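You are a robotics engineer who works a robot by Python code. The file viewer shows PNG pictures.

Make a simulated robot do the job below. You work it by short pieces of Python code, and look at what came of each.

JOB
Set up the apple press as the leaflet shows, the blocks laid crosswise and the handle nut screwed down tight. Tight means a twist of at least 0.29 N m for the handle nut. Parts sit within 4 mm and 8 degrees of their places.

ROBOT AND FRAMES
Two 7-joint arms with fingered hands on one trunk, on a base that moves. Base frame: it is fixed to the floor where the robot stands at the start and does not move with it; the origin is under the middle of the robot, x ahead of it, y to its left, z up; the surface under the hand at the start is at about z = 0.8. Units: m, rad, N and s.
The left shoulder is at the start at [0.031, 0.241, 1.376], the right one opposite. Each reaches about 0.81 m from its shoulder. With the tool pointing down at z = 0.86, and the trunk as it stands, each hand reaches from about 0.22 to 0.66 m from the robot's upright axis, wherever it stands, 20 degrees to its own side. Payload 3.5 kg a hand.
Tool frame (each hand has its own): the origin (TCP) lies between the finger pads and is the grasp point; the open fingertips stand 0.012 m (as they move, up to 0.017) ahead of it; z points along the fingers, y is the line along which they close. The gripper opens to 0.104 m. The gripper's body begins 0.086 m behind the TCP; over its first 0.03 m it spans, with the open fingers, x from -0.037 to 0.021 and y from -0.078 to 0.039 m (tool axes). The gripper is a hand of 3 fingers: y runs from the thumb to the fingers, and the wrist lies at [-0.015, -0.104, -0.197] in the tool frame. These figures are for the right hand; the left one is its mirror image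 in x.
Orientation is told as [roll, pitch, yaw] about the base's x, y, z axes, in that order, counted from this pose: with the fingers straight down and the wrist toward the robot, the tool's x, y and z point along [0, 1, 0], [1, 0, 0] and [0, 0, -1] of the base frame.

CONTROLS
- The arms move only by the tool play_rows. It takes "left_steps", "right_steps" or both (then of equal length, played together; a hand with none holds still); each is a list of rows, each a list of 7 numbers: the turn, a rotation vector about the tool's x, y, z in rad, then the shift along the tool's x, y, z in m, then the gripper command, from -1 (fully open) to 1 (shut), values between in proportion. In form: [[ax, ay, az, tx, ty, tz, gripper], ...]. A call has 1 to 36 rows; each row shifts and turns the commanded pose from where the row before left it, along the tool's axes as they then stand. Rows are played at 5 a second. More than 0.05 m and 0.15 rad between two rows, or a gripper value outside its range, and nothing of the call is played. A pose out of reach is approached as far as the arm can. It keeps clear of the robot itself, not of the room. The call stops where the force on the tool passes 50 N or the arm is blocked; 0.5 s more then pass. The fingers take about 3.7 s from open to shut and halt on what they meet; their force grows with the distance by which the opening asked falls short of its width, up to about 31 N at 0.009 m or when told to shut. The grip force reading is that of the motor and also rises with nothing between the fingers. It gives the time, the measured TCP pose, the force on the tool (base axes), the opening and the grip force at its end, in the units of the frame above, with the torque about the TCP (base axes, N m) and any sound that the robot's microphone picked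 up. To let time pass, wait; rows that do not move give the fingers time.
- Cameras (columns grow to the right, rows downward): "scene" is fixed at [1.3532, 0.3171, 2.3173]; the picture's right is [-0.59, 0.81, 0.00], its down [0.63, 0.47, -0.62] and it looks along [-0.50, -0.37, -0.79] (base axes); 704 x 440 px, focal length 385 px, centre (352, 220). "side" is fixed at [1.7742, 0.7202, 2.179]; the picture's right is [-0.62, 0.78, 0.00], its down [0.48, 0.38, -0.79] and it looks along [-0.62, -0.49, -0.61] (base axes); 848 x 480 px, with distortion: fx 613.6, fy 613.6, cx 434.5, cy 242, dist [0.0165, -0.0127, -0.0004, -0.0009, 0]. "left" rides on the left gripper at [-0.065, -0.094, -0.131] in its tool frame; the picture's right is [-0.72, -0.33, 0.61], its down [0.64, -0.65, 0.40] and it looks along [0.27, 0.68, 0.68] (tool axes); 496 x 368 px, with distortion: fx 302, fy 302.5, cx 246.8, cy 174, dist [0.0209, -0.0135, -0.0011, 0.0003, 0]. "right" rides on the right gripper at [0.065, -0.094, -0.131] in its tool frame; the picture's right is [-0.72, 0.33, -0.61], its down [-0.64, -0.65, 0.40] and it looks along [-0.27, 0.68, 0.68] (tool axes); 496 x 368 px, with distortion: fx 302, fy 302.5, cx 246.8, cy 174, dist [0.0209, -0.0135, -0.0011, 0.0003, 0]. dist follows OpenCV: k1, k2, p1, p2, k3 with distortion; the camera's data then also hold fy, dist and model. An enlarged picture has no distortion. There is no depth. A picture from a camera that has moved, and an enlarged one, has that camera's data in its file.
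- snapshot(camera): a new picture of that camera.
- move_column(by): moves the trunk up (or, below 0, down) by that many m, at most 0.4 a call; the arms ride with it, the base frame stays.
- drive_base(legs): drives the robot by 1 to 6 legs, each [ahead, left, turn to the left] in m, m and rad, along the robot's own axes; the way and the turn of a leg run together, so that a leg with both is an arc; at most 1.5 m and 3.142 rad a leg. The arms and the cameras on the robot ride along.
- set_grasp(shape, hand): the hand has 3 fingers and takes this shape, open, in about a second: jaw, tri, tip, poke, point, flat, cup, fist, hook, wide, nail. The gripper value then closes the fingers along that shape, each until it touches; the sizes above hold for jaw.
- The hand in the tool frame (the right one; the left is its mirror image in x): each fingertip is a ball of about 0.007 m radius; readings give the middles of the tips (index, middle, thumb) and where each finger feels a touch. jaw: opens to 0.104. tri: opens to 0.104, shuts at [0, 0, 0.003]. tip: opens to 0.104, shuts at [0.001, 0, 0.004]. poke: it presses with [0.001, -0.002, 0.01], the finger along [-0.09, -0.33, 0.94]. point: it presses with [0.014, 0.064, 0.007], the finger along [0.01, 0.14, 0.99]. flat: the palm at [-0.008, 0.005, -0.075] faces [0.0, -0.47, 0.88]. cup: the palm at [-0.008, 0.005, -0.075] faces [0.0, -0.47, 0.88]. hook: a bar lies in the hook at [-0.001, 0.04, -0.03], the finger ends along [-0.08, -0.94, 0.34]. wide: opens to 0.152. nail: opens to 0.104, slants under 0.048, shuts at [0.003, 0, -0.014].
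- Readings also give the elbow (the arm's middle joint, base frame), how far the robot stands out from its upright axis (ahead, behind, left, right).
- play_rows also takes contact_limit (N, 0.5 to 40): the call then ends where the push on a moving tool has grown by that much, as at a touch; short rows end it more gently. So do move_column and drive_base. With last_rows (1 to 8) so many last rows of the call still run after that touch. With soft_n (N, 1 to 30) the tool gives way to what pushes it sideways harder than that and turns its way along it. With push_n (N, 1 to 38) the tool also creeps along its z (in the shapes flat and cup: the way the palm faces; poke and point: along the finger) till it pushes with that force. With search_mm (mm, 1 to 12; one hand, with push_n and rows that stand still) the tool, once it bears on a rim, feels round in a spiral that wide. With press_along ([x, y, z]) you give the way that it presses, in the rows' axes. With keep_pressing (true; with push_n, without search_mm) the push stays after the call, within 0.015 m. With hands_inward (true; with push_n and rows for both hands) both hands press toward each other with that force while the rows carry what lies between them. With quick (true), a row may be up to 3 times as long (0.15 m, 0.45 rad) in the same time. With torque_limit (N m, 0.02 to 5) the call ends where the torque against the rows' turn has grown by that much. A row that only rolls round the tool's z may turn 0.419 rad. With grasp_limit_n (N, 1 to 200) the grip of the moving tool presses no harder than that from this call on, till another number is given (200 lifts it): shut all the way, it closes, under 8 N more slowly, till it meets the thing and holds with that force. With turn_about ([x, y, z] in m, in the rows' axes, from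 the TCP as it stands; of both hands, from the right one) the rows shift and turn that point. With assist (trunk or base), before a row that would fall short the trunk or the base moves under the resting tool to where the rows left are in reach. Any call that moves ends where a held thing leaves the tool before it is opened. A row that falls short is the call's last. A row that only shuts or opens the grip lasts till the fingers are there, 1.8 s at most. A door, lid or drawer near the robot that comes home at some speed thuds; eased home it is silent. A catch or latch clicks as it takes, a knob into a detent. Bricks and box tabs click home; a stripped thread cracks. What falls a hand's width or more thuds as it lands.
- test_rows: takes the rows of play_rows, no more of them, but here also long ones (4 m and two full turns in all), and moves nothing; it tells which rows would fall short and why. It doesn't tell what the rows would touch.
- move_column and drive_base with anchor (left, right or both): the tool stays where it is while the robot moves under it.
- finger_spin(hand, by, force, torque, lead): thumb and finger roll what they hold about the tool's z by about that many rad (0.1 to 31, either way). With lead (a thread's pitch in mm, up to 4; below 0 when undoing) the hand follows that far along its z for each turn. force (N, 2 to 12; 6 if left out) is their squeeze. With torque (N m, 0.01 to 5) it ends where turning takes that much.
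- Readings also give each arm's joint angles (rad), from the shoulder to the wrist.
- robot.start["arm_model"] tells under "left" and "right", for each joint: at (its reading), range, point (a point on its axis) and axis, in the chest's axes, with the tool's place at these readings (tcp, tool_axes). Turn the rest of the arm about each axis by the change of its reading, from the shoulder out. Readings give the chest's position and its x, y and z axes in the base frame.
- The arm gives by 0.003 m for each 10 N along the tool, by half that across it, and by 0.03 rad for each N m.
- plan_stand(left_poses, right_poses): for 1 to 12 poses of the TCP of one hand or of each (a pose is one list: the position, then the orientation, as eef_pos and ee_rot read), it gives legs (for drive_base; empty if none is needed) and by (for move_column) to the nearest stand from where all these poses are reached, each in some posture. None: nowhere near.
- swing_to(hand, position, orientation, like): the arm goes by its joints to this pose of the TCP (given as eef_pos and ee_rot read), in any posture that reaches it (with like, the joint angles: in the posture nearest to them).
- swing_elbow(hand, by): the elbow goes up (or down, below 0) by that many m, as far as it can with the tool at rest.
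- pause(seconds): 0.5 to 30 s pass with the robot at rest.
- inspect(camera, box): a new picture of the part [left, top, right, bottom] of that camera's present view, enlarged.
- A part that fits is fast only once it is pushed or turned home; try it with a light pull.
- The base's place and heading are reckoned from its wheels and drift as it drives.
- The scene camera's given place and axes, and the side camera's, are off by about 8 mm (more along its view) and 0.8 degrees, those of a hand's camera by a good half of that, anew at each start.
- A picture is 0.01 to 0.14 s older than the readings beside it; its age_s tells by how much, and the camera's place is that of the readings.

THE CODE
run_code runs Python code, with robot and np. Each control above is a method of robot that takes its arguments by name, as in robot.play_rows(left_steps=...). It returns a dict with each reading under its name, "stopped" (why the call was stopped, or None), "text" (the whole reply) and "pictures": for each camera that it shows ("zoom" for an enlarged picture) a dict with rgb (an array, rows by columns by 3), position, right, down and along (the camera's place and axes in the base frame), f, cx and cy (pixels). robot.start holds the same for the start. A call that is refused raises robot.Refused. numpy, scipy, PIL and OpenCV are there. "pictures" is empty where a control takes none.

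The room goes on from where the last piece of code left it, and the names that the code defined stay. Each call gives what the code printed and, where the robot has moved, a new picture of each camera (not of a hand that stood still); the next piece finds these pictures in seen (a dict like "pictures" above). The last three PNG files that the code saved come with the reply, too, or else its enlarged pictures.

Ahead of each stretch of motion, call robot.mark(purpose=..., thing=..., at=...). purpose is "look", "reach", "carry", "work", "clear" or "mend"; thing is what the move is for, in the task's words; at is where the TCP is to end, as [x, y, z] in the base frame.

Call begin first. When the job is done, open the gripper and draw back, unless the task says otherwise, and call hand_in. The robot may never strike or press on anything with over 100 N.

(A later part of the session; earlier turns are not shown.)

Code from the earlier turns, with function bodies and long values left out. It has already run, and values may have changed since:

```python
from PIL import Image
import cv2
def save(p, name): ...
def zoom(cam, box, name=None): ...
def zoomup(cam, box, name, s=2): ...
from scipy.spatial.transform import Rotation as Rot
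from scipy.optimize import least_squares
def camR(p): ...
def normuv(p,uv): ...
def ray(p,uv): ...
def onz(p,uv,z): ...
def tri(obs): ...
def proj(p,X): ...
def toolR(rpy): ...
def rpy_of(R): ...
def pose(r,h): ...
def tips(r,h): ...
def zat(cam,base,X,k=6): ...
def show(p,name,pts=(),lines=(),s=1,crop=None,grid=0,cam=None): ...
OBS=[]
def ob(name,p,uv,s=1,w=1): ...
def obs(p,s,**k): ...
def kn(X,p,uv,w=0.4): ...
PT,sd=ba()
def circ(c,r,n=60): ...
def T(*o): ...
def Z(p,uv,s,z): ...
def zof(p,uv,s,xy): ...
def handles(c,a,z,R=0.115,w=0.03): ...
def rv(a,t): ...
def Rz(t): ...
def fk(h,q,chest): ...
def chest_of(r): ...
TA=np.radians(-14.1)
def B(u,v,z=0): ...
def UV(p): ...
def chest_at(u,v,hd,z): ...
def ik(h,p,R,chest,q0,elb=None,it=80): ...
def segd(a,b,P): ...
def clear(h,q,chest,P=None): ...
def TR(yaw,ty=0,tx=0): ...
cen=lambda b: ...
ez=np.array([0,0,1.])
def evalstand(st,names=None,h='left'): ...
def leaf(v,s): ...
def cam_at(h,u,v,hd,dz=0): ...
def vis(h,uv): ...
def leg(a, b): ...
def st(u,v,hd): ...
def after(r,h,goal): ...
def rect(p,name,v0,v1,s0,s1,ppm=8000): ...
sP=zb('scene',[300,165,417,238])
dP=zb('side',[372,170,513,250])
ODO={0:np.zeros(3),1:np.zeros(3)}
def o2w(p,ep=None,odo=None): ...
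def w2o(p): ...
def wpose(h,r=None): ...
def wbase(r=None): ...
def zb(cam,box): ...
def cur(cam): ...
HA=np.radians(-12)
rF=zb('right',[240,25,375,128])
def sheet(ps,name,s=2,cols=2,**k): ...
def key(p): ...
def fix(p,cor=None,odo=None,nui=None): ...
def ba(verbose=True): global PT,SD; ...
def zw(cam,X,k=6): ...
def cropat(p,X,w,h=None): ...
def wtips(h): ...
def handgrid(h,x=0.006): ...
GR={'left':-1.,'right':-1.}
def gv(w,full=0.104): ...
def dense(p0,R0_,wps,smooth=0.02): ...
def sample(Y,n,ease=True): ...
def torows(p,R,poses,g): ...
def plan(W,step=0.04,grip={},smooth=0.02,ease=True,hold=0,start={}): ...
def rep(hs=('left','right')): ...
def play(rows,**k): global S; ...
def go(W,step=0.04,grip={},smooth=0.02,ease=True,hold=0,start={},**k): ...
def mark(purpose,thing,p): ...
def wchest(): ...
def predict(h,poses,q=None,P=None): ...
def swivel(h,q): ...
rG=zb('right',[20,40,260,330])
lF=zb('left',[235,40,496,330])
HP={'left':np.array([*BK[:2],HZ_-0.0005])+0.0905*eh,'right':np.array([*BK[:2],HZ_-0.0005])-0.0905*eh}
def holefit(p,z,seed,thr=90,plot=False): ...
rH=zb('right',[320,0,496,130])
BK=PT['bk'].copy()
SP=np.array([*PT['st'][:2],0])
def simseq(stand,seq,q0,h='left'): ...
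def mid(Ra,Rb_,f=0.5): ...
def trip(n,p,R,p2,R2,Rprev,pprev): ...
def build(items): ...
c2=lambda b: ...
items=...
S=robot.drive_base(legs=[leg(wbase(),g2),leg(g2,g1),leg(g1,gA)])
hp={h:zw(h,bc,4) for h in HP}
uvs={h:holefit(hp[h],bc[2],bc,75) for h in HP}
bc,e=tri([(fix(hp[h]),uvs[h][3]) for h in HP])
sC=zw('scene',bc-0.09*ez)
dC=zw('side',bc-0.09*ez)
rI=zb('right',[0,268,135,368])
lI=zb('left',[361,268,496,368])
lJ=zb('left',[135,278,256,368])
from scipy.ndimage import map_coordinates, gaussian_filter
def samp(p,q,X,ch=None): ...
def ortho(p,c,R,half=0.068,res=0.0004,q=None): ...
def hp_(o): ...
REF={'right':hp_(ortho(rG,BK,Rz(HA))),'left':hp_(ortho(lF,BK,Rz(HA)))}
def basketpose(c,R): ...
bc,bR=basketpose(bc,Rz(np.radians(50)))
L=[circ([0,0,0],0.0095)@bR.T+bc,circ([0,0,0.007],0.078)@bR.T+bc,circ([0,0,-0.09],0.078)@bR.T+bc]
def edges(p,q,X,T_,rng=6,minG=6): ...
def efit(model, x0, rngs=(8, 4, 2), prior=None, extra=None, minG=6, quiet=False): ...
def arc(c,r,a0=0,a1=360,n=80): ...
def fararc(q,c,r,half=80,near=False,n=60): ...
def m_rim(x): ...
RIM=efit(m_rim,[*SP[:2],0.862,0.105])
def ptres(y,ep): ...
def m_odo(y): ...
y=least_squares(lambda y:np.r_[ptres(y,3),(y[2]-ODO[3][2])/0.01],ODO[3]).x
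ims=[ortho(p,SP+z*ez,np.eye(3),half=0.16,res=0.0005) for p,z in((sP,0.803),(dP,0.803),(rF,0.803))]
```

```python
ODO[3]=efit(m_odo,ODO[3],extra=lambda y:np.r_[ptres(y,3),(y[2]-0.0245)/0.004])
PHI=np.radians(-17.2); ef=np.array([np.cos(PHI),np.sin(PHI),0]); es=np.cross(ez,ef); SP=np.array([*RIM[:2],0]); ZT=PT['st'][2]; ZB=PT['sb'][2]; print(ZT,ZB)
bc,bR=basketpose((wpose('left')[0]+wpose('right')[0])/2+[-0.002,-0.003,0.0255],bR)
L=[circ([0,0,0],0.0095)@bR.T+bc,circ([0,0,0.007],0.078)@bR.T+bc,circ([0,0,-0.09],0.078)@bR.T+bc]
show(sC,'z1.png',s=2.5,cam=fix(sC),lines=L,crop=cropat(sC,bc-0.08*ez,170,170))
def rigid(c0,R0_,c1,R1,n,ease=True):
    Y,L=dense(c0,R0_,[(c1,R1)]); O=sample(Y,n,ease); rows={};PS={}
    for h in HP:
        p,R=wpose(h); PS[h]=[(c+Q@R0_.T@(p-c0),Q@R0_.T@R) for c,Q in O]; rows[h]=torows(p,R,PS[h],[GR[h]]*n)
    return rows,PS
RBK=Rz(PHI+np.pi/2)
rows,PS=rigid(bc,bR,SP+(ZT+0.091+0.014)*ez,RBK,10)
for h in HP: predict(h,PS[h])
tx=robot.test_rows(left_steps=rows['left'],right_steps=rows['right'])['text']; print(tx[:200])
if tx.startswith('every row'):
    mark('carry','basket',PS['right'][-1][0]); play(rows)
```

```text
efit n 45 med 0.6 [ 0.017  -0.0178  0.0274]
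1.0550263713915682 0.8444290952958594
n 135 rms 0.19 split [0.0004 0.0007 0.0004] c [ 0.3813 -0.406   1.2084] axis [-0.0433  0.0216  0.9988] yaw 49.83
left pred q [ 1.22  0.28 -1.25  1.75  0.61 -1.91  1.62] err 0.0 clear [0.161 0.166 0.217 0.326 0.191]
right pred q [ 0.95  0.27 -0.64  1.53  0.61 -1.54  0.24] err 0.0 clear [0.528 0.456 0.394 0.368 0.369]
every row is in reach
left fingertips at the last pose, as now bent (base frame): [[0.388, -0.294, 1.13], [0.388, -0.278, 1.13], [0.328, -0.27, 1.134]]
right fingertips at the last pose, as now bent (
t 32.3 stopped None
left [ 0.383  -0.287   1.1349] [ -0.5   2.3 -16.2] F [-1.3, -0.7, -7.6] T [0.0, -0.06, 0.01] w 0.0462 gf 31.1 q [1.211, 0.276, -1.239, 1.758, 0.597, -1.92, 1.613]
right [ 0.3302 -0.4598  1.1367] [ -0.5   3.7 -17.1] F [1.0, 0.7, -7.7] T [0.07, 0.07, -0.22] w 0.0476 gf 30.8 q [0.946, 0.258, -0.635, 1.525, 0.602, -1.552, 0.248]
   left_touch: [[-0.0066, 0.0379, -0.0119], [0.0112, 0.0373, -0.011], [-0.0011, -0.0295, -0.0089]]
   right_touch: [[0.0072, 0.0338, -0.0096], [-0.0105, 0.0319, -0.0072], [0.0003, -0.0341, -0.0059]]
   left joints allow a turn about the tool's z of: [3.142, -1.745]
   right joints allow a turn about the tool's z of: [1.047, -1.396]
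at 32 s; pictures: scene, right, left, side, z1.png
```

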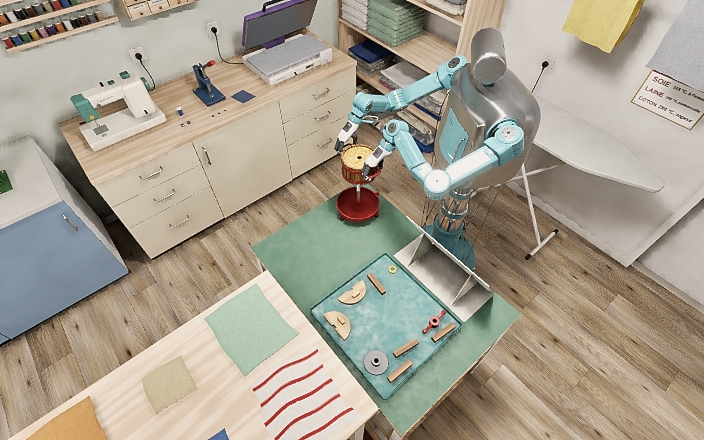

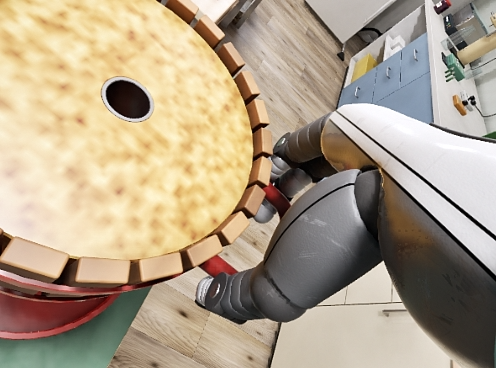

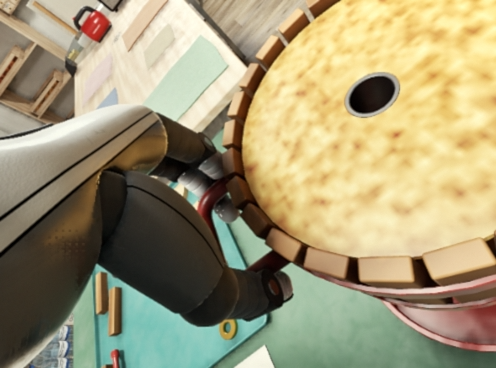

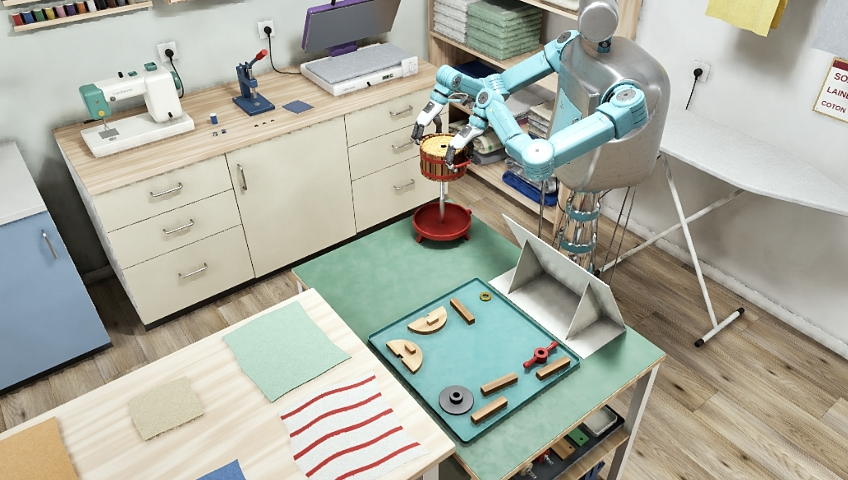

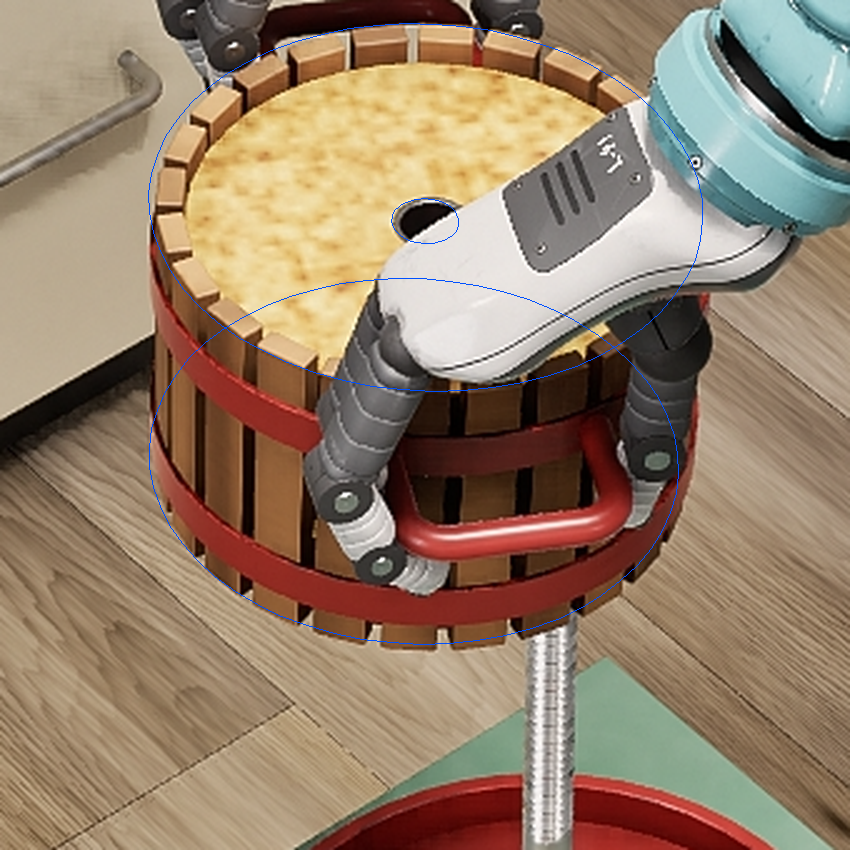

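```python
rI=zb('right',[0,268,135,368]); lI=zb('left',[361,268,496,368])
def m_odo(y): return [(p,fix(p,odo={3:y}),*arc(RIM[:3],RIM[3],*a,40)) for p,a in((rI,(175,225)),(lI,(90,135)))]
y=efit(m_odo,ODO[3],extra=lambda y:np.r_[ptres(y,3),(y[2]-0.026)/0.004]); print(o2w(w2o(SP),3,{3:y})-SP); ODO[3]=y
bc,bR=basketpose(SP+(ZT+0.105)*ez,RBK); print('top',bc-SP,'bottom',bc-0.091*bR[:,2]-SP)
sC=zw('scene',bc-0.07*ez); dC=zw('side',bc-0.07*ez)
for p in(sC,): 
    C=holefit(p,bc[2],bc,90); print(C[0]-SP,C[1:3])
L=[circ([0,0,0],0.0095)@bR.T+bc,circ([0,0,0.006],0.078)@bR.T+bc,circ([0,0,-0.091],0.078)@bR.T+bc,[PT['sb'],PT['st']+0.11*ez]]
show(sC,'z1.png',s=2.5,cam=fix(sC),lines=L,crop=cropat(sC,bc-0.06*ez,150,160)); show(dC,'z2.png',s=2,cam=fix(dC),lines=L,crop=cropat(dC,bc-0.06*ez,190,190))
sheet([rI,lI],'z3.png',s=1.2,lines=[m[2] for m in m_odo(y)])
```

```text
efit n 69 med 0.52 [ 0.0163 -0.0161  0.025 ]
[-0.0016  0.0009  0.    ]
n 137 rms 0.23 split [0.0004 0.0004 0.0009] c [ 0.3556 -0.3756  1.161 ] axis [ 0.0012 -0.008   1.    ] yaw 73.14
top [-0.0015  0.0023  1.161 ] bottom [-0.0016  0.003   1.07  ]
[0.0003 0.0047 1.161 ] (np.float64(0.00896406943480443), np.float64(0.0003092028090436238))
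at 32 s; pictures: z1.png, z2.png, z3.png
```

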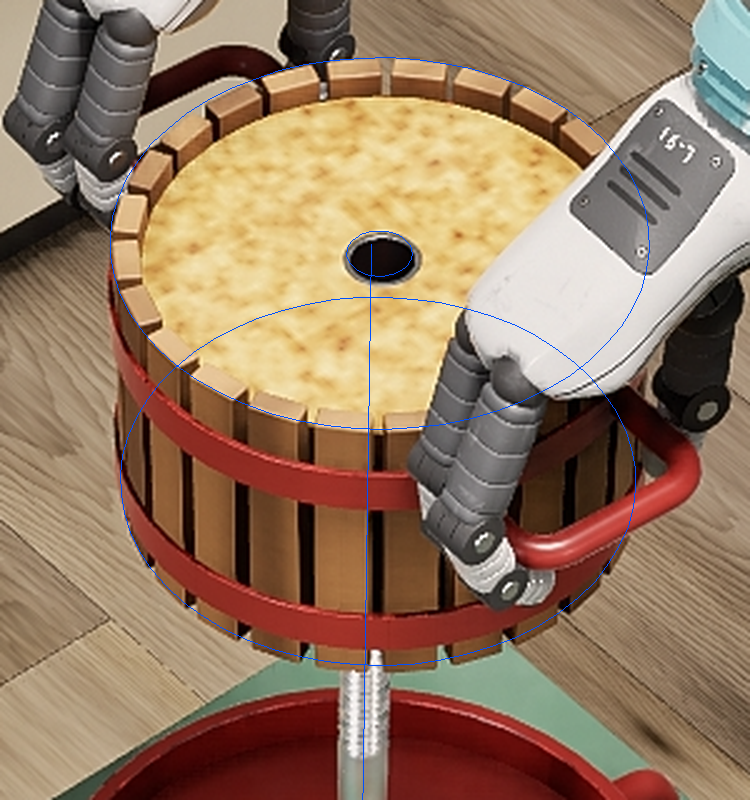

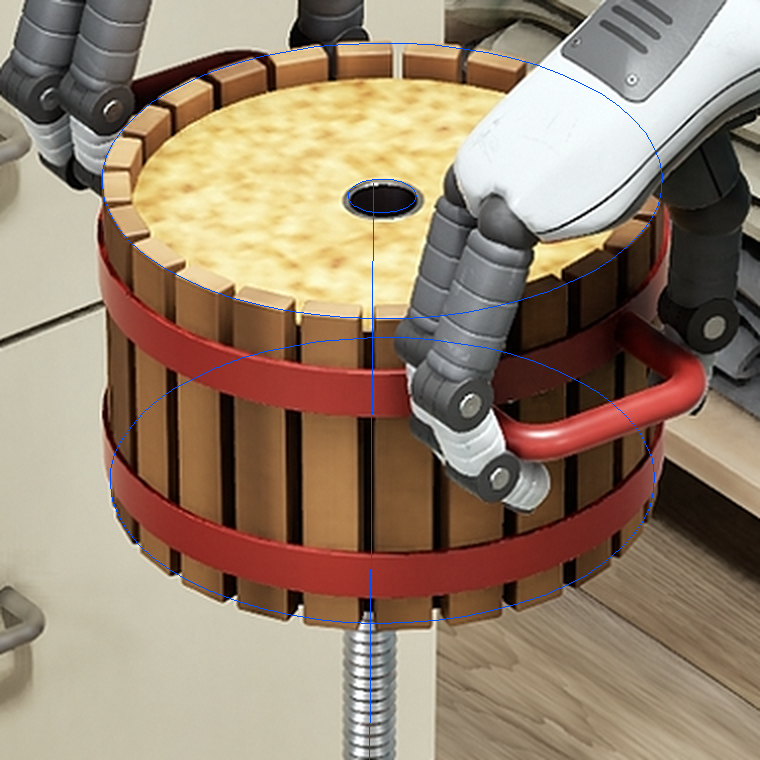

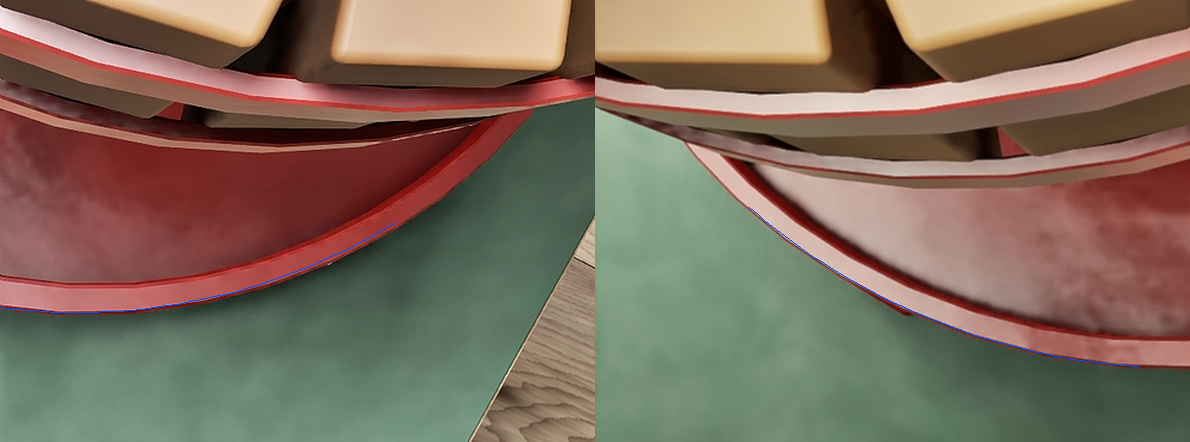

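```python
d1=np.array([0.0012,-0.0035,-0.010]); d2=d1+[0,0,-0.030]
go({h:[(wpose(h)[0]+d1,None),(wpose(h)[0]+d2,None)] for h in HP},step=0.005,smooth=0.003,ease=False,contact_limit=6)
```

```text
t 34.7 stopped None
left [ 0.3821 -0.2894  1.0939] [ -0.5   2.2 -16.2] F [-1.2, -1.6, -8.2] T [-0.01, -0.07, 0.08] w 0.0457 gf 31.2 q [1.159, 0.278, -1.3, 1.712, 0.543, -1.831, 1.637]
right [ 0.3289 -0.4634  1.0965] [ -0.5   3.7 -17.1] F [1.6, 1.8, -8.5] T [0.01, 0.14, -0.17] w 0.0476 gf 31.5 q [0.883, 0.267, -0.653, 1.484, 0.576, -1.456, 0.222]
   left_touch: [[-0.0063, 0.0381, -0.0119], [0.0103, 0.0371, -0.011], [-0.0007, -0.0302, -0.0089]]
   right_touch: [[0.0069, 0.0332, -0.0091], [-0.0097, 0.0324, -0.0074], [0.0015, -0.0349, -0.0059]]
   left joints allow a turn about the tool's z of: [2.967, -1.745]
   right joints allow a turn about the tool's z of: [1.047, -1.222]
at 35 s; pictures: scene, right, left, side
```

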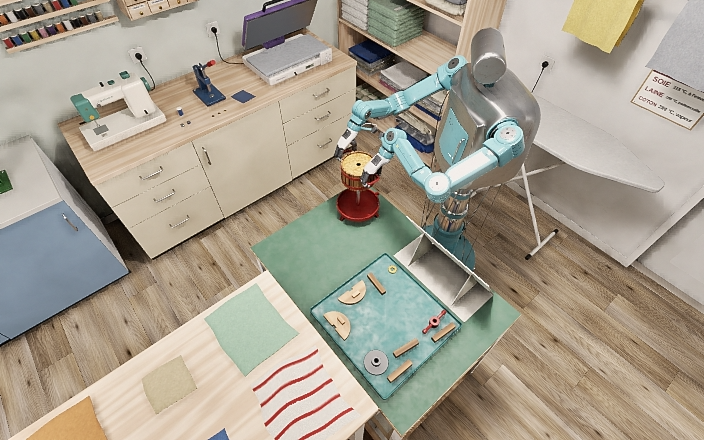

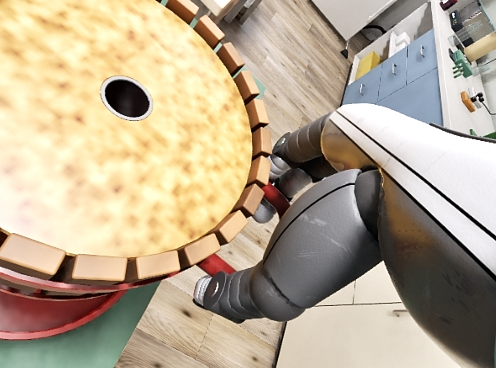

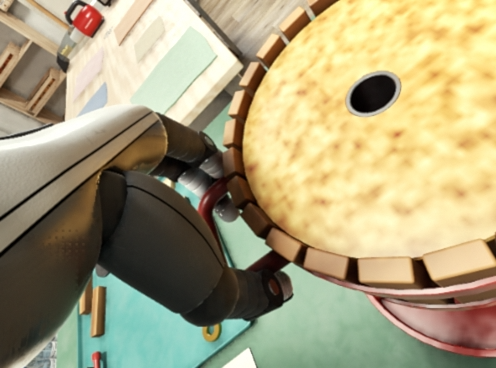

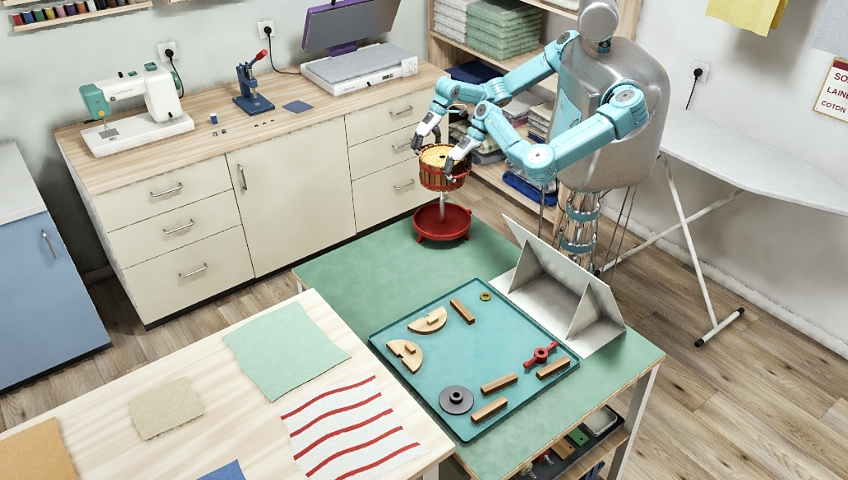

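```python
c,R=wchest(); ch=(c-0.12*ez,R); ok=True
for h in HP:
    p,Q=wpose(h); q,e,pts=ik(h,p-0.186*ez,Q,ch,S[h+'_joint angles']); cl=clear(h,q,ch); print(h,q.round(2),e,cl,UV(pts[3])); ok&=cl.min()>0.02
if ok:
    mark('carry','basket',wpose('right')[0]-0.186*ez)
    S=robot.move_column(by=-0.12,contact_limit=8); rep(); print(S['chest position'],S['chest axes'])
```

```text
left [ 1.07  0.27 -1.38  1.62  0.45 -1.69  1.67] 3.0644888891242033e-07 [0.0317 0.0367 0.1659 0.2578 0.175 ] [0.3722 0.1113 1.1077]
right [ 0.79  0.26 -0.68  1.39  0.53 -1.29  0.19] 5.093810140938692e-07 [0.4898 0.3796 0.3665 0.3074 0.369 ] [ 0.0667 -0.4     1.0564]
t 42.9 stopped None
left [ 0.3837 -0.2902  0.9755] [ -0.6   2.2 -16.2] F [-0.3, -0.2, -8.6] T [-0.02, -0.09, 0.11] w 0.0457 gf 30.8 q [0.885, 0.138, -0.927, 1.799, 0.127, -2.014, 1.299]
right [ 0.3295 -0.4639  0.9764] [ -0.5   3.7 -17.1] F [0.5, 0.2, -8.1] T [0.05, 0.11, -0.14] w 0.0476 gf 31.4 q [0.866, 0.244, -0.578, 1.595, 0.513, -1.536, 0.209]
   left_touch: [[-0.0068, 0.0388, -0.0123], [0.012, 0.0378, -0.0109], [-0.0006, -0.0293, -0.0089]]
   right_touch: [[0.0077, 0.0339, -0.0088], [-0.0103, 0.0313, -0.0066], [0.0002, -0.0342, -0.006]]
[-0.0155, -0.018, 1.257] [[0.732, -0.6751, -0.0917], [0.6779, 0.7351, 0.0001], [0.0674, -0.0622, 0.9958]]
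at 43 s; pictures: scene, right, left, side
```

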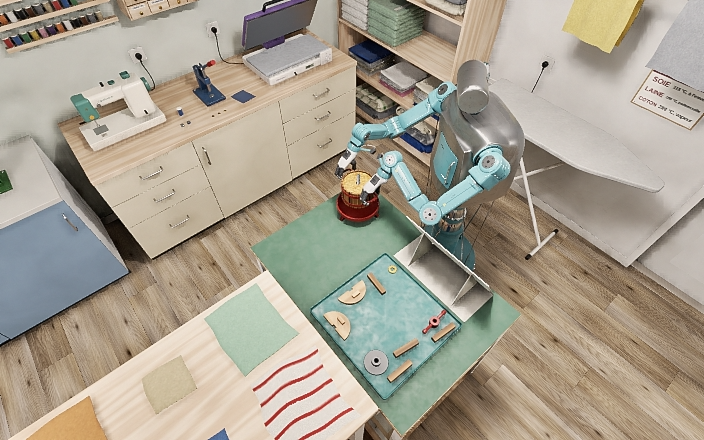

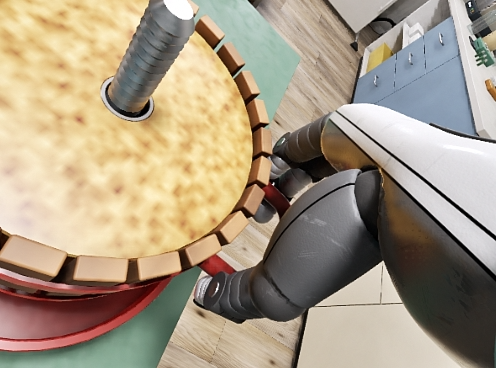

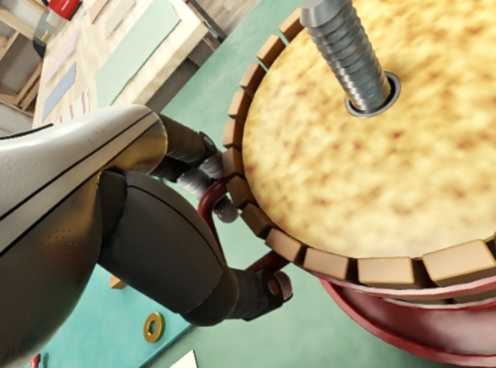

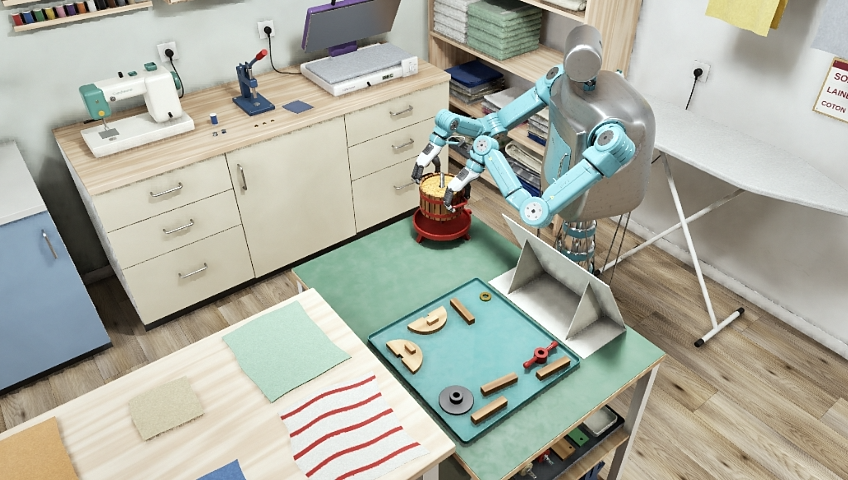

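```python
h='left'; ch=wchest(); q=S['left_joint angles']; print(UV(o2w(S['left_elbow'])),swivel(h,q),clear(h,q,ch))
p,Q=wpose(h)
for up in(0,0.05,0.1,0.15):
    q1,e,pts=ik(h,p,Q,ch,q,elb=o2w(S['left_elbow'])+up*1.5*ez); e0=pts[3][2]
    q2,e,pts=ik(h,p-0.067*ez,Q,ch,q1); print(up,round(e0,3),swivel(h,q1),q2.round(2),clear(h,q2,ch).round(3),UV(pts[3]))
e=o2w(S['left_elbow']); p1=zw('side',e,3);p2=zw('scene',e,3); sheet([p1,p2],'z1.png',s=1)
```

```text
[0.3478 0.0839 1.0552] 42.5 [0.0277 0.0327 0.1686 0.2676 0.174 ]
0 1.059 44.0 [ 0.8   0.18 -1.01  1.71  0.09 -1.84  1.37] [0.029 0.034 0.166 0.258 0.175] [0.3352 0.1027 1.0366]
0.05 1.099 58.9 [ 0.98  0.26 -1.23  1.71  0.31 -1.8   1.58] [0.016 0.021 0.166 0.258 0.175] [0.3717 0.1092 1.0739]
0.1 1.182 84.0 [ 1.3   0.31 -1.62  1.71  0.63 -1.64  1.89] [0.038 0.041 0.166 0.258 0.175] [0.4124 0.1018 1.1499]
0.15 1.286 113.9 [ 1.68  0.2  -2.08  1.71  0.94 -1.35  2.17] [0.128 0.102 0.166 0.258 0.175] [0.4208 0.0659 1.2455]
at 43 s; pictures: z1.png
```

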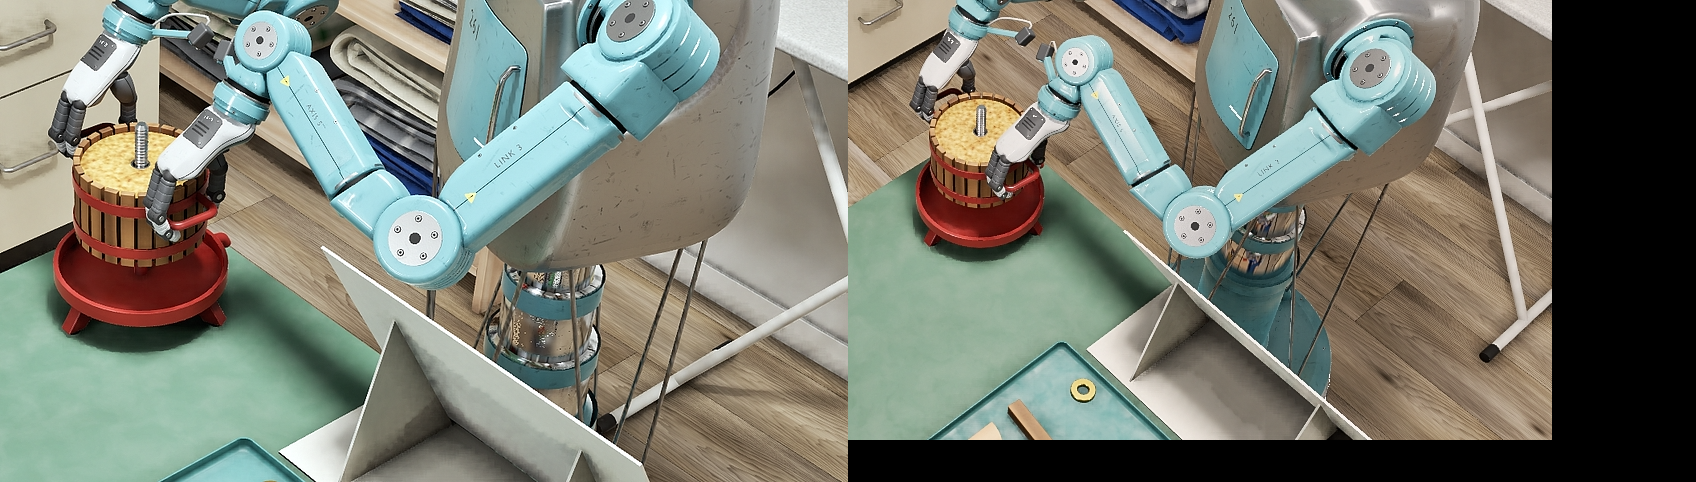

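```python
go({h:[(wpose(h)[0]-0.069*ez,None)] for h in HP},step=0.005,contact_limit=4)
print(UV(o2w(S['left_elbow'])),clear('left',S['left_joint angles'],wchest()))
bc,bR=basketpose(SP+(ZB+0.091)*ez,RBK)
sheet([zw('scene',bc)],'z1.png',s=1)
```

```text
t 46.5 stopped stopped in row 16 (left hand): the force on the tool changed by as much as was asked; the commanded pose now lies on the row's line, as far along as the tool got
left [ 0.3829 -0.2902  0.9099] [ -0.5   2.2 -16.2] F [0.1, -2.3, -7.5] T [-0.08, -0.09, 0.21] w 0.0462 gf 31.0 q [0.904, 0.227, -1.136, 1.712, 0.218, -1.826, 1.496]
right [ 0.3289 -0.4647  0.9109] [ -0.5   3.7 -16.8] F [-0.2, 2.0, -7.2] T [0.04, 0.12, -0.01] w 0.047 gf 31.1 q [0.768, 0.246, -0.607, 1.51, 0.469, -1.363, 0.175]
   left_touch: [[-0.007, 0.0382, -0.0122], [0.0105, 0.0385, -0.011], [-0.0012, -0.0298, -0.009]]
   right_touch: [[0.0057, 0.0352, -0.0105], [-0.0101, 0.0315, -0.0076], [0.0003, -0.0341, -0.0066]]
   left joints allow a turn about the tool's z of: [3.142, -0.349]
   right joints allow a turn about the tool's z of: [1.047, -1.396]
   stopped in row 16 (left hand): the force on the tool changed by as much as was asked; the commanded pose now lies on the row's line, as far along as the tool got
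[0.3581 0.1074 1.0589] [0.0204 0.0254 0.1662 0.2584 0.1752]
n 114 rms 0.31 split [0.0005 0.0008 0.0004] c [ 0.3563 -0.3807  0.937 ] axis [-0.001  -0.0015  1.    ] yaw 73.03
at 47 s; pictures: scene, right, left, side, z1.png
```

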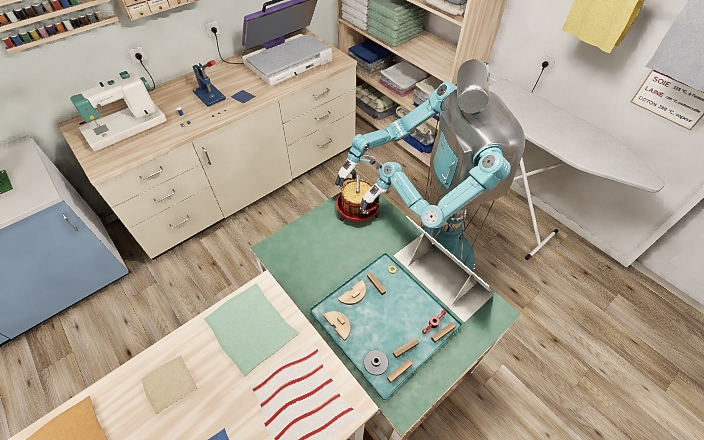

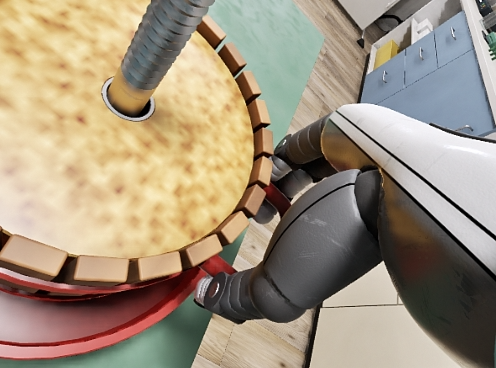

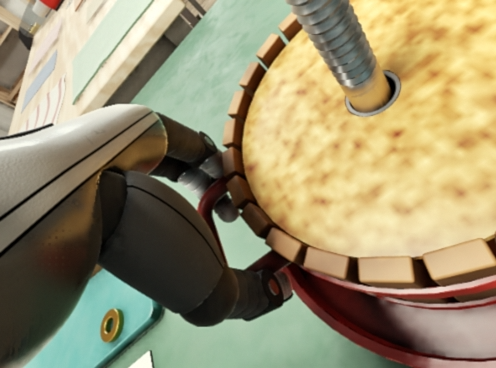

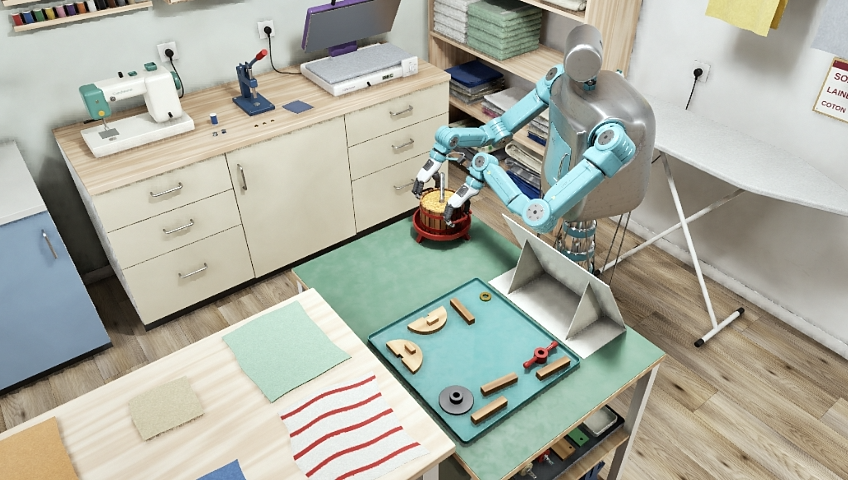

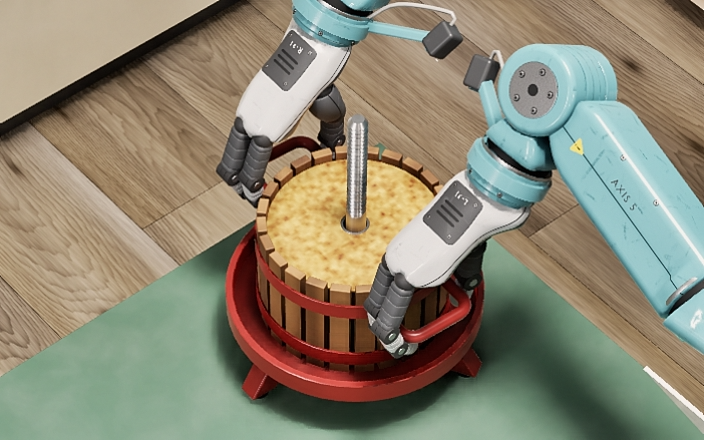

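```python
def sil(q,c,r,z0,z1,n=12):
    d=np.array(c[:2])-q['position'][:2]; D=np.linalg.norm(d); d/=D; t=np.array([-d[1],d[0]]); out=[]
    for s in(1,-1):
        e=np.array(c[:2])-d*r*r/D+s*t*r*np.sqrt(1-(r/D)**2); out+= [[e[0],e[1],z] for z in np.linspace(z0,z1,n)]
    return np.array(out),np.tile(ez,(2*n,1))
hz={h:zw(h,bc+0.005*ez,4) for h in HP}
ims=[np.nan_to_num(ortho(hz[h],bc,np.eye(3),half=0.018,res=0.00007)) for h in HP]
Image.fromarray(np.hstack(ims).astype(np.uint8)).save('z1.png')
```

```text
at 47 s; pictures: z1.png
```

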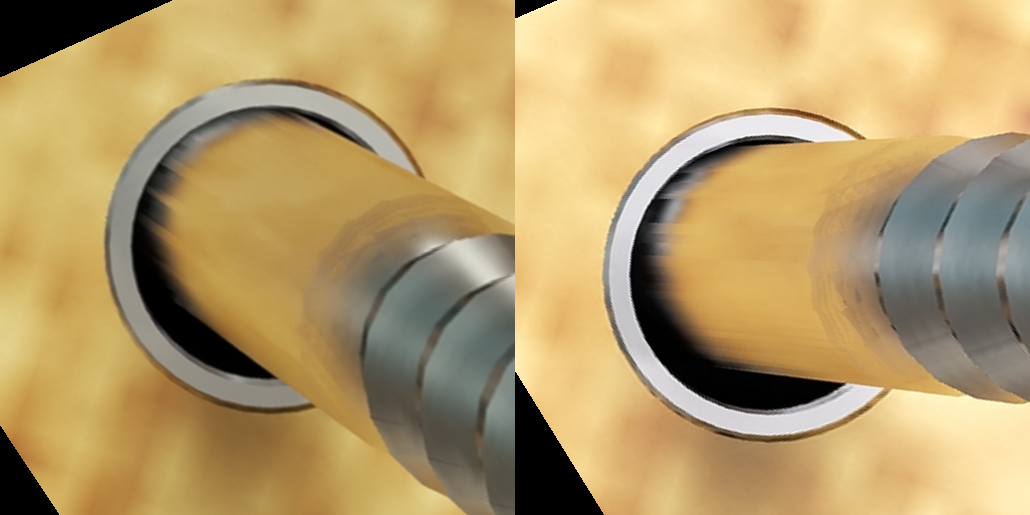

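```python
rows={}
for h in HP:
    p,R=wpose(h); rows[h]=torows(p,R,[(p+[0.0003,0.0011,0],R),(p+[0.0003,0.0011,-0.0022],R)],[1,1])
play(rows)
mark('clear','basket',wpose('left')[0]+0.19*ez)
play({h:[[0,0,0,0,0,0,gv(0.09)]] for h in HP})
for h in HP: print(S[h+'_fingertips'])
def chest_at(u,v,hd,z=1.257):
    f=(1.3765-z)/0.1195; R=Rz(np.radians(hd)+TA); return B(u,v,z)+R@np.array([0.0095+f*CF,0,0]), R@rv([0,1,0],0.0315+0.0603*f)
a=S['robot x, y, heading']; off=Rz(-a[2])@(np.array(S['chest position'])-[a[0],a[1],0]); CF=off[0]-0.0095; print(off)
w=wbase(); print(UV([*w[:2],0]),np.degrees(w[2]-TA))
bc,bR=basketpose(SP+(ZB+0.091)*ez,RBK)
hz={h:zw(h,bc+0.005*ez,4) for h in HP}
Image.fromarray(np.hstack([np.nan_to_num(ortho(hz[h],bc,np.eye(3),half=0.018,res=0.0001)) for h in HP]).astype(np.uint8)).save('z1.png')
```

```text
t 47.2 stopped None
left [ 0.3832 -0.2899  0.9098] [ -0.6   2.1 -15.9] F [1.4, -1.7, -4.7] T [-0.01, -0.08, 0.16] w 0.0462 gf 30.8 q [0.902, 0.229, -1.136, 1.712, 0.216, -1.824, 1.496]
right [ 0.3292 -0.4641  0.9123] [ -0.6   3.4 -17. ] F [-1.9, 2.2, -3.2] T [0.11, 0.14, 0.0] w 0.047 gf 30.8 q [0.768, 0.244, -0.609, 1.506, 0.466, -1.36, 0.175]
   left_touch: [[-0.0073, 0.0374, -0.012], [0.011, 0.0384, -0.0111], [-0.0012, -0.0296, -0.0092]]
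   right_touch: [[0.0061, 0.0356, -0.011], [-0.0113, 0.0309, -0.0072], [0.0002, -0.035, -0.0069]]
   left joints allow a turn about the tool's z of: [3.142, -0.349]
   right joints allow a turn about the tool's z of: [1.047, -1.396]
t 51.1 stopped None
left [ 0.3836 -0.2895  0.9106] [ -0.5   2.3 -16. ] F [0.3, 0.6, -0.1] T [0.02, 0.0, -0.01] w 0.0909 gf 0.0 q [0.906, 0.227, -1.133, 1.707, 0.218, -1.822, 1.491]
right [ 0.3284 -0.4625  0.9135] [ -0.6   3.7 -16.8] F [0.3, 0.3, -1.0] T [0.01, 0.0, 0.0] w 0.0889 gf 0.1 q [0.77, 0.244, -0.609, 1.508, 0.466, -1.367, 0.178]
   left_mean force: [0.37, -0.41, -0.91]
   right_mean force: [0.5, -0.23, -1.11]
   left joints allow a turn about the tool's z of: [2.967, -0.349]
   right joints allow a turn about the tool's z of: [0.873, -1.396]
[[-0.0061, 0.0518, 0.0038], [0.0105, 0.0518, 0.0039], [0.0, -0.054, 0.0037]]
[[0.0058, 0.0513, 0.0035], [-0.0118, 0.0519, 0.0027], [0.0003, -0.0531, 0.0031]]
[0.0362 0.0059 1.2559]
[-0.0278 -0.0214  0.    ] -26.921747354760086
n 119 rms 0.31 split [ 0.0003 -0.0003  0.0002] c [ 0.358  -0.3797  0.9374] axis [-0.0016 -0.0003  1.    ] yaw 72.83
at 51 s; pictures: scene, right, left, side, z1.png
```

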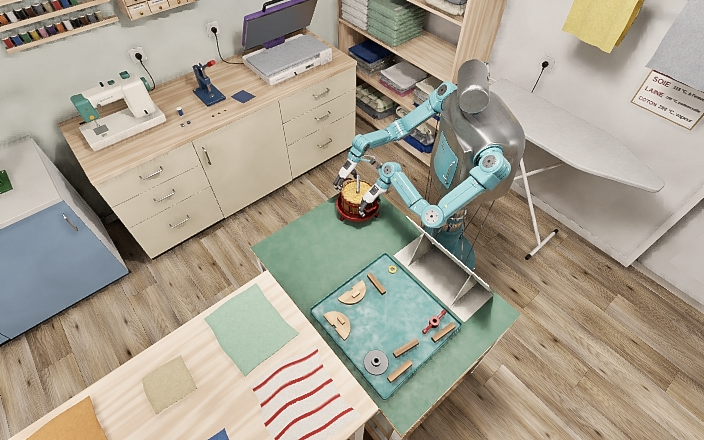

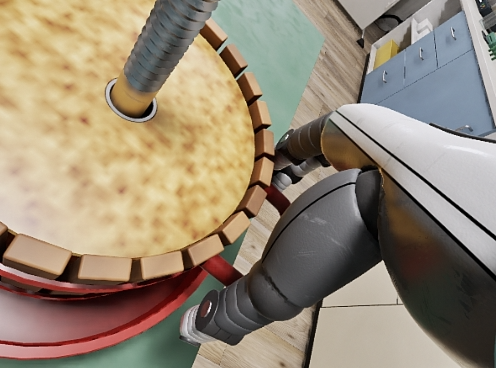

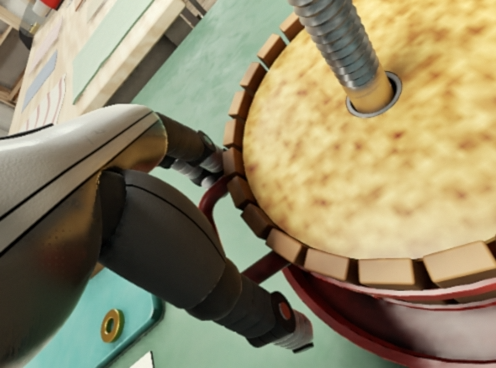

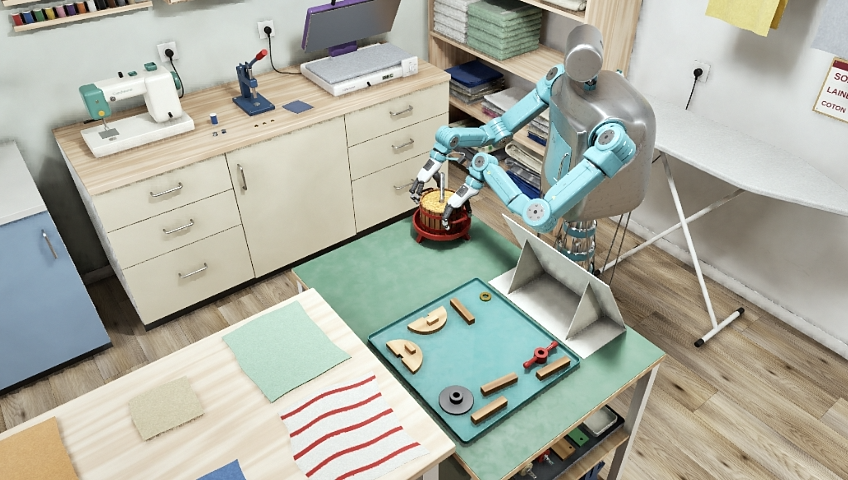

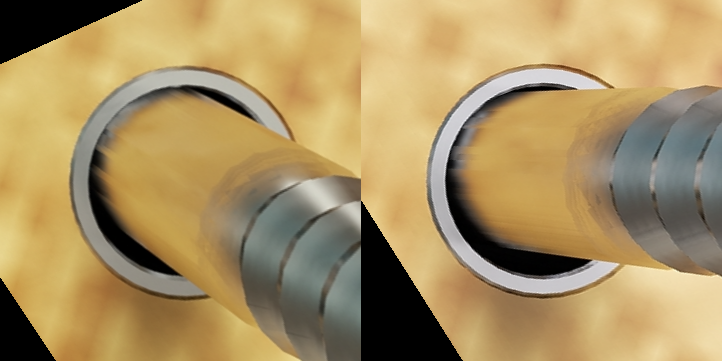

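```python
BKP=SP+[0.0006,-0.0009,0]; ZM=0.9365
items[2]=('b1',[0.656,-0.064,0.818],TR(-110,13),SP-0.031*es+0.962*ez,TR(-17.2,13))
for stand in [(0.07,0.115,-55,1.257)]:
    ch=chest_at(*stand); q,e,pts=ik('left',B(0.55,-0.15,1.1),TR(-74),ch,[1.3,0.6,-1.3,1.5,0.8,-1.2,1.1],elb=B(0.8,0.2,1.35)); print(q,swivel('left',q))
    simseq(stand,build(items),q)
gB=st(0.07,0.115,-55)
def backmap(p,R,g):
    w=wbase(); Q=Rz(w[2]-g[2]); return Q@(p-[g[0],g[1],0])+[w[0],w[1],0],Q@R
pr,Rr=backmap(B(0.12,-0.42,1.06),TR(-14),gB); print(UV(pr),np.degrees(rpy_of(Rr)))
pl,Rl=wpose('left'); p0,R0r=wpose('right')
W={'left':[(pl+0.06*ez+0.005*es,None),(B(0.58,-0.06,1.10),TR(-17))],'right':[(p0+0.06*ez-0.005*es,None),(pr,Rr)]}
rows,PS=plan(W,step=0.035,grip={'left':gv(0.09)})
for h in HP: predict(h,PS[h])
print(robot.test_rows(left_steps=rows['left'],right_steps=rows['right'])['text'][:200])
```

```text
[ 2.0158  1.0522 -1.8431  2.1083  1.1786 -1.1614  1.0766] 96.8
stand (0.07, 0.115, -55, 1.257) [0.2992 0.207  1.2552]
h1    e=0.000 q=[ 1.5  1.4 -2.2  1.7  0.5 -0.8  2.1] sw=120 cl=[0.12 0.13 0.14 0.13 0.17] lim=j3:0.34 dq=0.15
>     e=0.000 q=[ 1.7  0.6 -1.9  1.5  1.5 -0.6  0.3] sw=105 cl=[0.12 0.13 0.16 0.12 0.18] lim=j3:0.35 dq=0.16
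h2    e=0.000 q=[ 0.9  1.1 -1.5  0.5  2.8 -0.7 -2. ] sw=115 cl=[0.08 0.11 0.18 0.11 0.18] lim=j5:0.02 dq=0.34
>     e=0.000 q=[ 1.4  0.4 -1.6  1.9  0.6 -1.3  0.8] sw=89 cl=[0.09 0.08 0.14 0.07 0.16] lim=j5:0.06 dq=0.27
b1    e=0.000 q=[ 1.2  1.6 -2.   1.8  2.6 -0.1 -1.7] sw=125 cl=[0.09 0.09 0.14 0.08 0.13] lim=j5:0.29 dq=0.40
>     e=0.001 q=[ 1.5 -0.1 -1.7  0.9  1.  -1.8  1.8] sw=94 cl=[0.12 0.11 0.12 0.05 0.14] lim=j6:0.02 dq=0.43
b2    e=0.000 q=[ 1.2  1.8 -2.3  1.4  1.6  0.3  0.6] sw=152 cl=[0.12 0.11 0.13 0.11 0.17] lim=j6:0.02 dq=0.27
>     e=0.000 q=[ 1.6  0.3 -1.8  1.7  0.9 -1.8  2.4] sw=97 cl=[0.11 0.11 0.13 0.11 0.16] lim=j6:0.11 dq=0.35
b3    e=0.006 q=[ 1.4  1.6 -2.5  1.1  0.2 -0.1  2.2] sw=152 cl=[0.12 0.12 0.14 0.13 0.17] lim=j3:0.02 dq=0.82
>     e=0.000 q=[ 1.2  0.5 -1.2  1.8  0.7 -1.3  0.5] sw=69 cl=[0.05 0.05 0.14 0.09 0.17] lim=j4:0.33 dq=0.41
b4    e=0.010 q=[ 0.7  1.7 -1.8  1.3  2.2 -1.1 -3. ] sw=151 cl=[0.05 0.06 0.1  0.12 0.09] lim=j7:0.02 dq=0.25
>     e=0.000 q=[ 1.2  0.6 -1.2  1.6  1.2 -1.   0.3] sw=73 cl=[0.07 0.09 0.11 0.17 0.09] lim=j7:0.04 dq=0.23
pl    e=0.000 q=[ 0.8  1.5 -1.7  0.9  1.6 -0.2  0.8] sw=139 cl=[0.08 0.1  0.16 0.12 0.18] lim=j4:0.44 dq=0.15
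>     e=0.000 q=[ 1.3  0.5 -1.3  1.8  0.7 -1.4  1. ] sw=74 cl=[0.07 0.08 0.15 0.12 0.17] lim=j4:0.40 dq=0.15
wa    e=0.000 q=[ 0.7  1.5 -1.4  1.8  2.2 -0.5 -1.6] sw=118 cl=[0.08 0.09 0.06 0.07 0.03] lim=j4:0.49 dq=0.24
>     e=0.000 q=[ 1.3  0.6 -1.3  1.7  1.1 -1.1  0.4] sw=74 cl=[0.09 0.1  0.06 0.07 0.04] lim=j4:0.51 dq=0.18
nut   e=0.000 q=[ 1.5  1.9 -2.5  1.3  2.8 -1.  -2.5] sw=142 cl=[0.09 0.09 0.1  0.09 0.07] lim=j5:0.04 dq=0.18
>     e=0.403 q=[-0.5  2.5  0.   2.1  2.8  0.2  1.2] sw=150 cl=[0.14 0.09 0.1  0.08 0.08] lim=j2:0.02 dq=0.45
[ 0.2681 -0.4699  1.06  ] [ 0.      0.     14.0783]
left pred q [ 1.19  0.58 -0.77  1.81  0.57 -1.92  1.08] err 0.0 clear [0.01  0.015 0.122 0.194 0.119]
right pred q [ 0.71  0.73 -0.16  1.9   1.29 -1.71 -0.39] err 0.0 clear [0.484 0.382 0.366 0.31  0.368]
every row is in reach
left fingertips at the last pose, as now bent (base frame): [[0.573, -0.22, 1.094], [0.579, -0.204, 1.094], [0.476, -0.18, 1.095]]
right fingertips at the last pose, as now bent
at 51 s; pictures: scene, side
```

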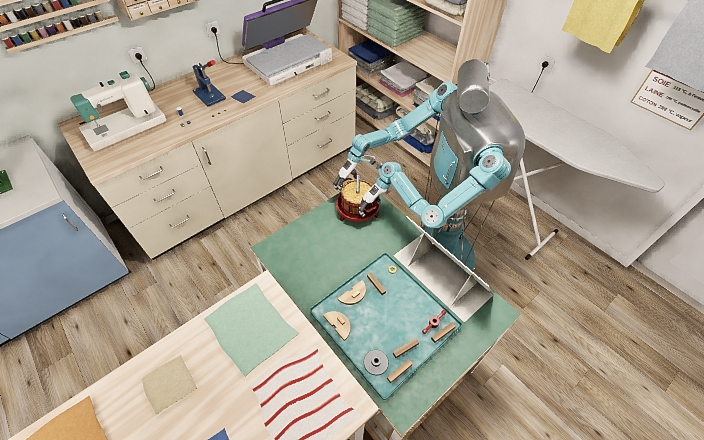

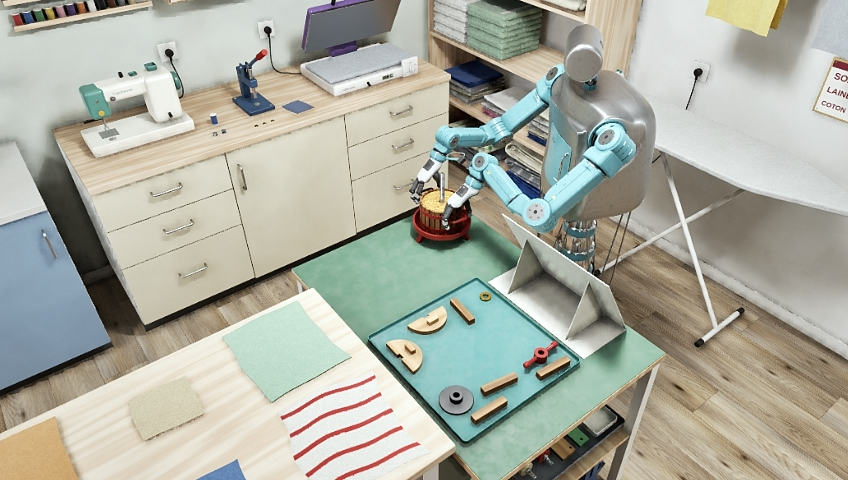

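```python
mark('clear','basket',B(0.58,-0.06,1.10))
S=robot.swing_elbow(hand='left',by=0.15); rep(['left']); print(swivel('left',S['left_joint angles']),UV(o2w(S['left_elbow'])))
if swivel('left',S['left_joint angles'])>85:
    rows,PS=plan(W,step=0.035,grip={'left':gv(0.09)})
    for r_ in rows['left'][4:]: r_[6]=gv(0.05)
    for h in HP: predict(h,PS[h])
    play(rows); print(swivel('left',S['left_joint angles']),UV(o2w(S['left_elbow'])))
```

```text
t 52.6 stopped None
left [ 0.3816 -0.2903  0.9104] [ -0.5   2.2 -16.5] F [0.5, 0.1, 0.5] T [0.01, -0.01, 0.03] w 0.0909 gf 0.0 q [1.532, 0.264, -1.895, 1.709, 0.819, -1.484, 2.056]
101.9 [0.4207 0.0857 1.2069]
left pred q [ 1.9   0.77 -1.75  1.81  1.09 -1.46  1.5 ] err 0.0 clear [0.097 0.084 0.122 0.194 0.119]
right pred q [ 0.72  0.73 -0.16  1.9   1.29 -1.71 -0.39] err 0.0 clear [0.482 0.382 0.367 0.309 0.369]
t 55.2 stopped None
left [ 0.5488 -0.1984  1.0979] [ -0.1   0.2 -16.6] F [0.7, -1.1, 0.0] T [0.01, -0.01, -0.02] w 0.0492 gf 0.2 q [1.878, 0.773, -1.728, 1.806, 1.082, -1.464, 1.497]
right [ 0.1421 -0.5207  1.0587] [-0.3 -0.5 14. ] F [-0.4, -0.4, 0.2] T [0.01, 0.0, -0.01] w 0.0889 gf 0.0 q [0.686, 0.749, -0.154, 1.913, 1.299, -1.676, -0.391]
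   left joints allow a turn about the tool's z of: [2.618, -1.92]
   right joints allow a turn about the tool's z of: [2.967, -2.793]
97.3 [0.4267 0.2394 1.3021]
at 55 s; pictures: scene, right, left, side
```

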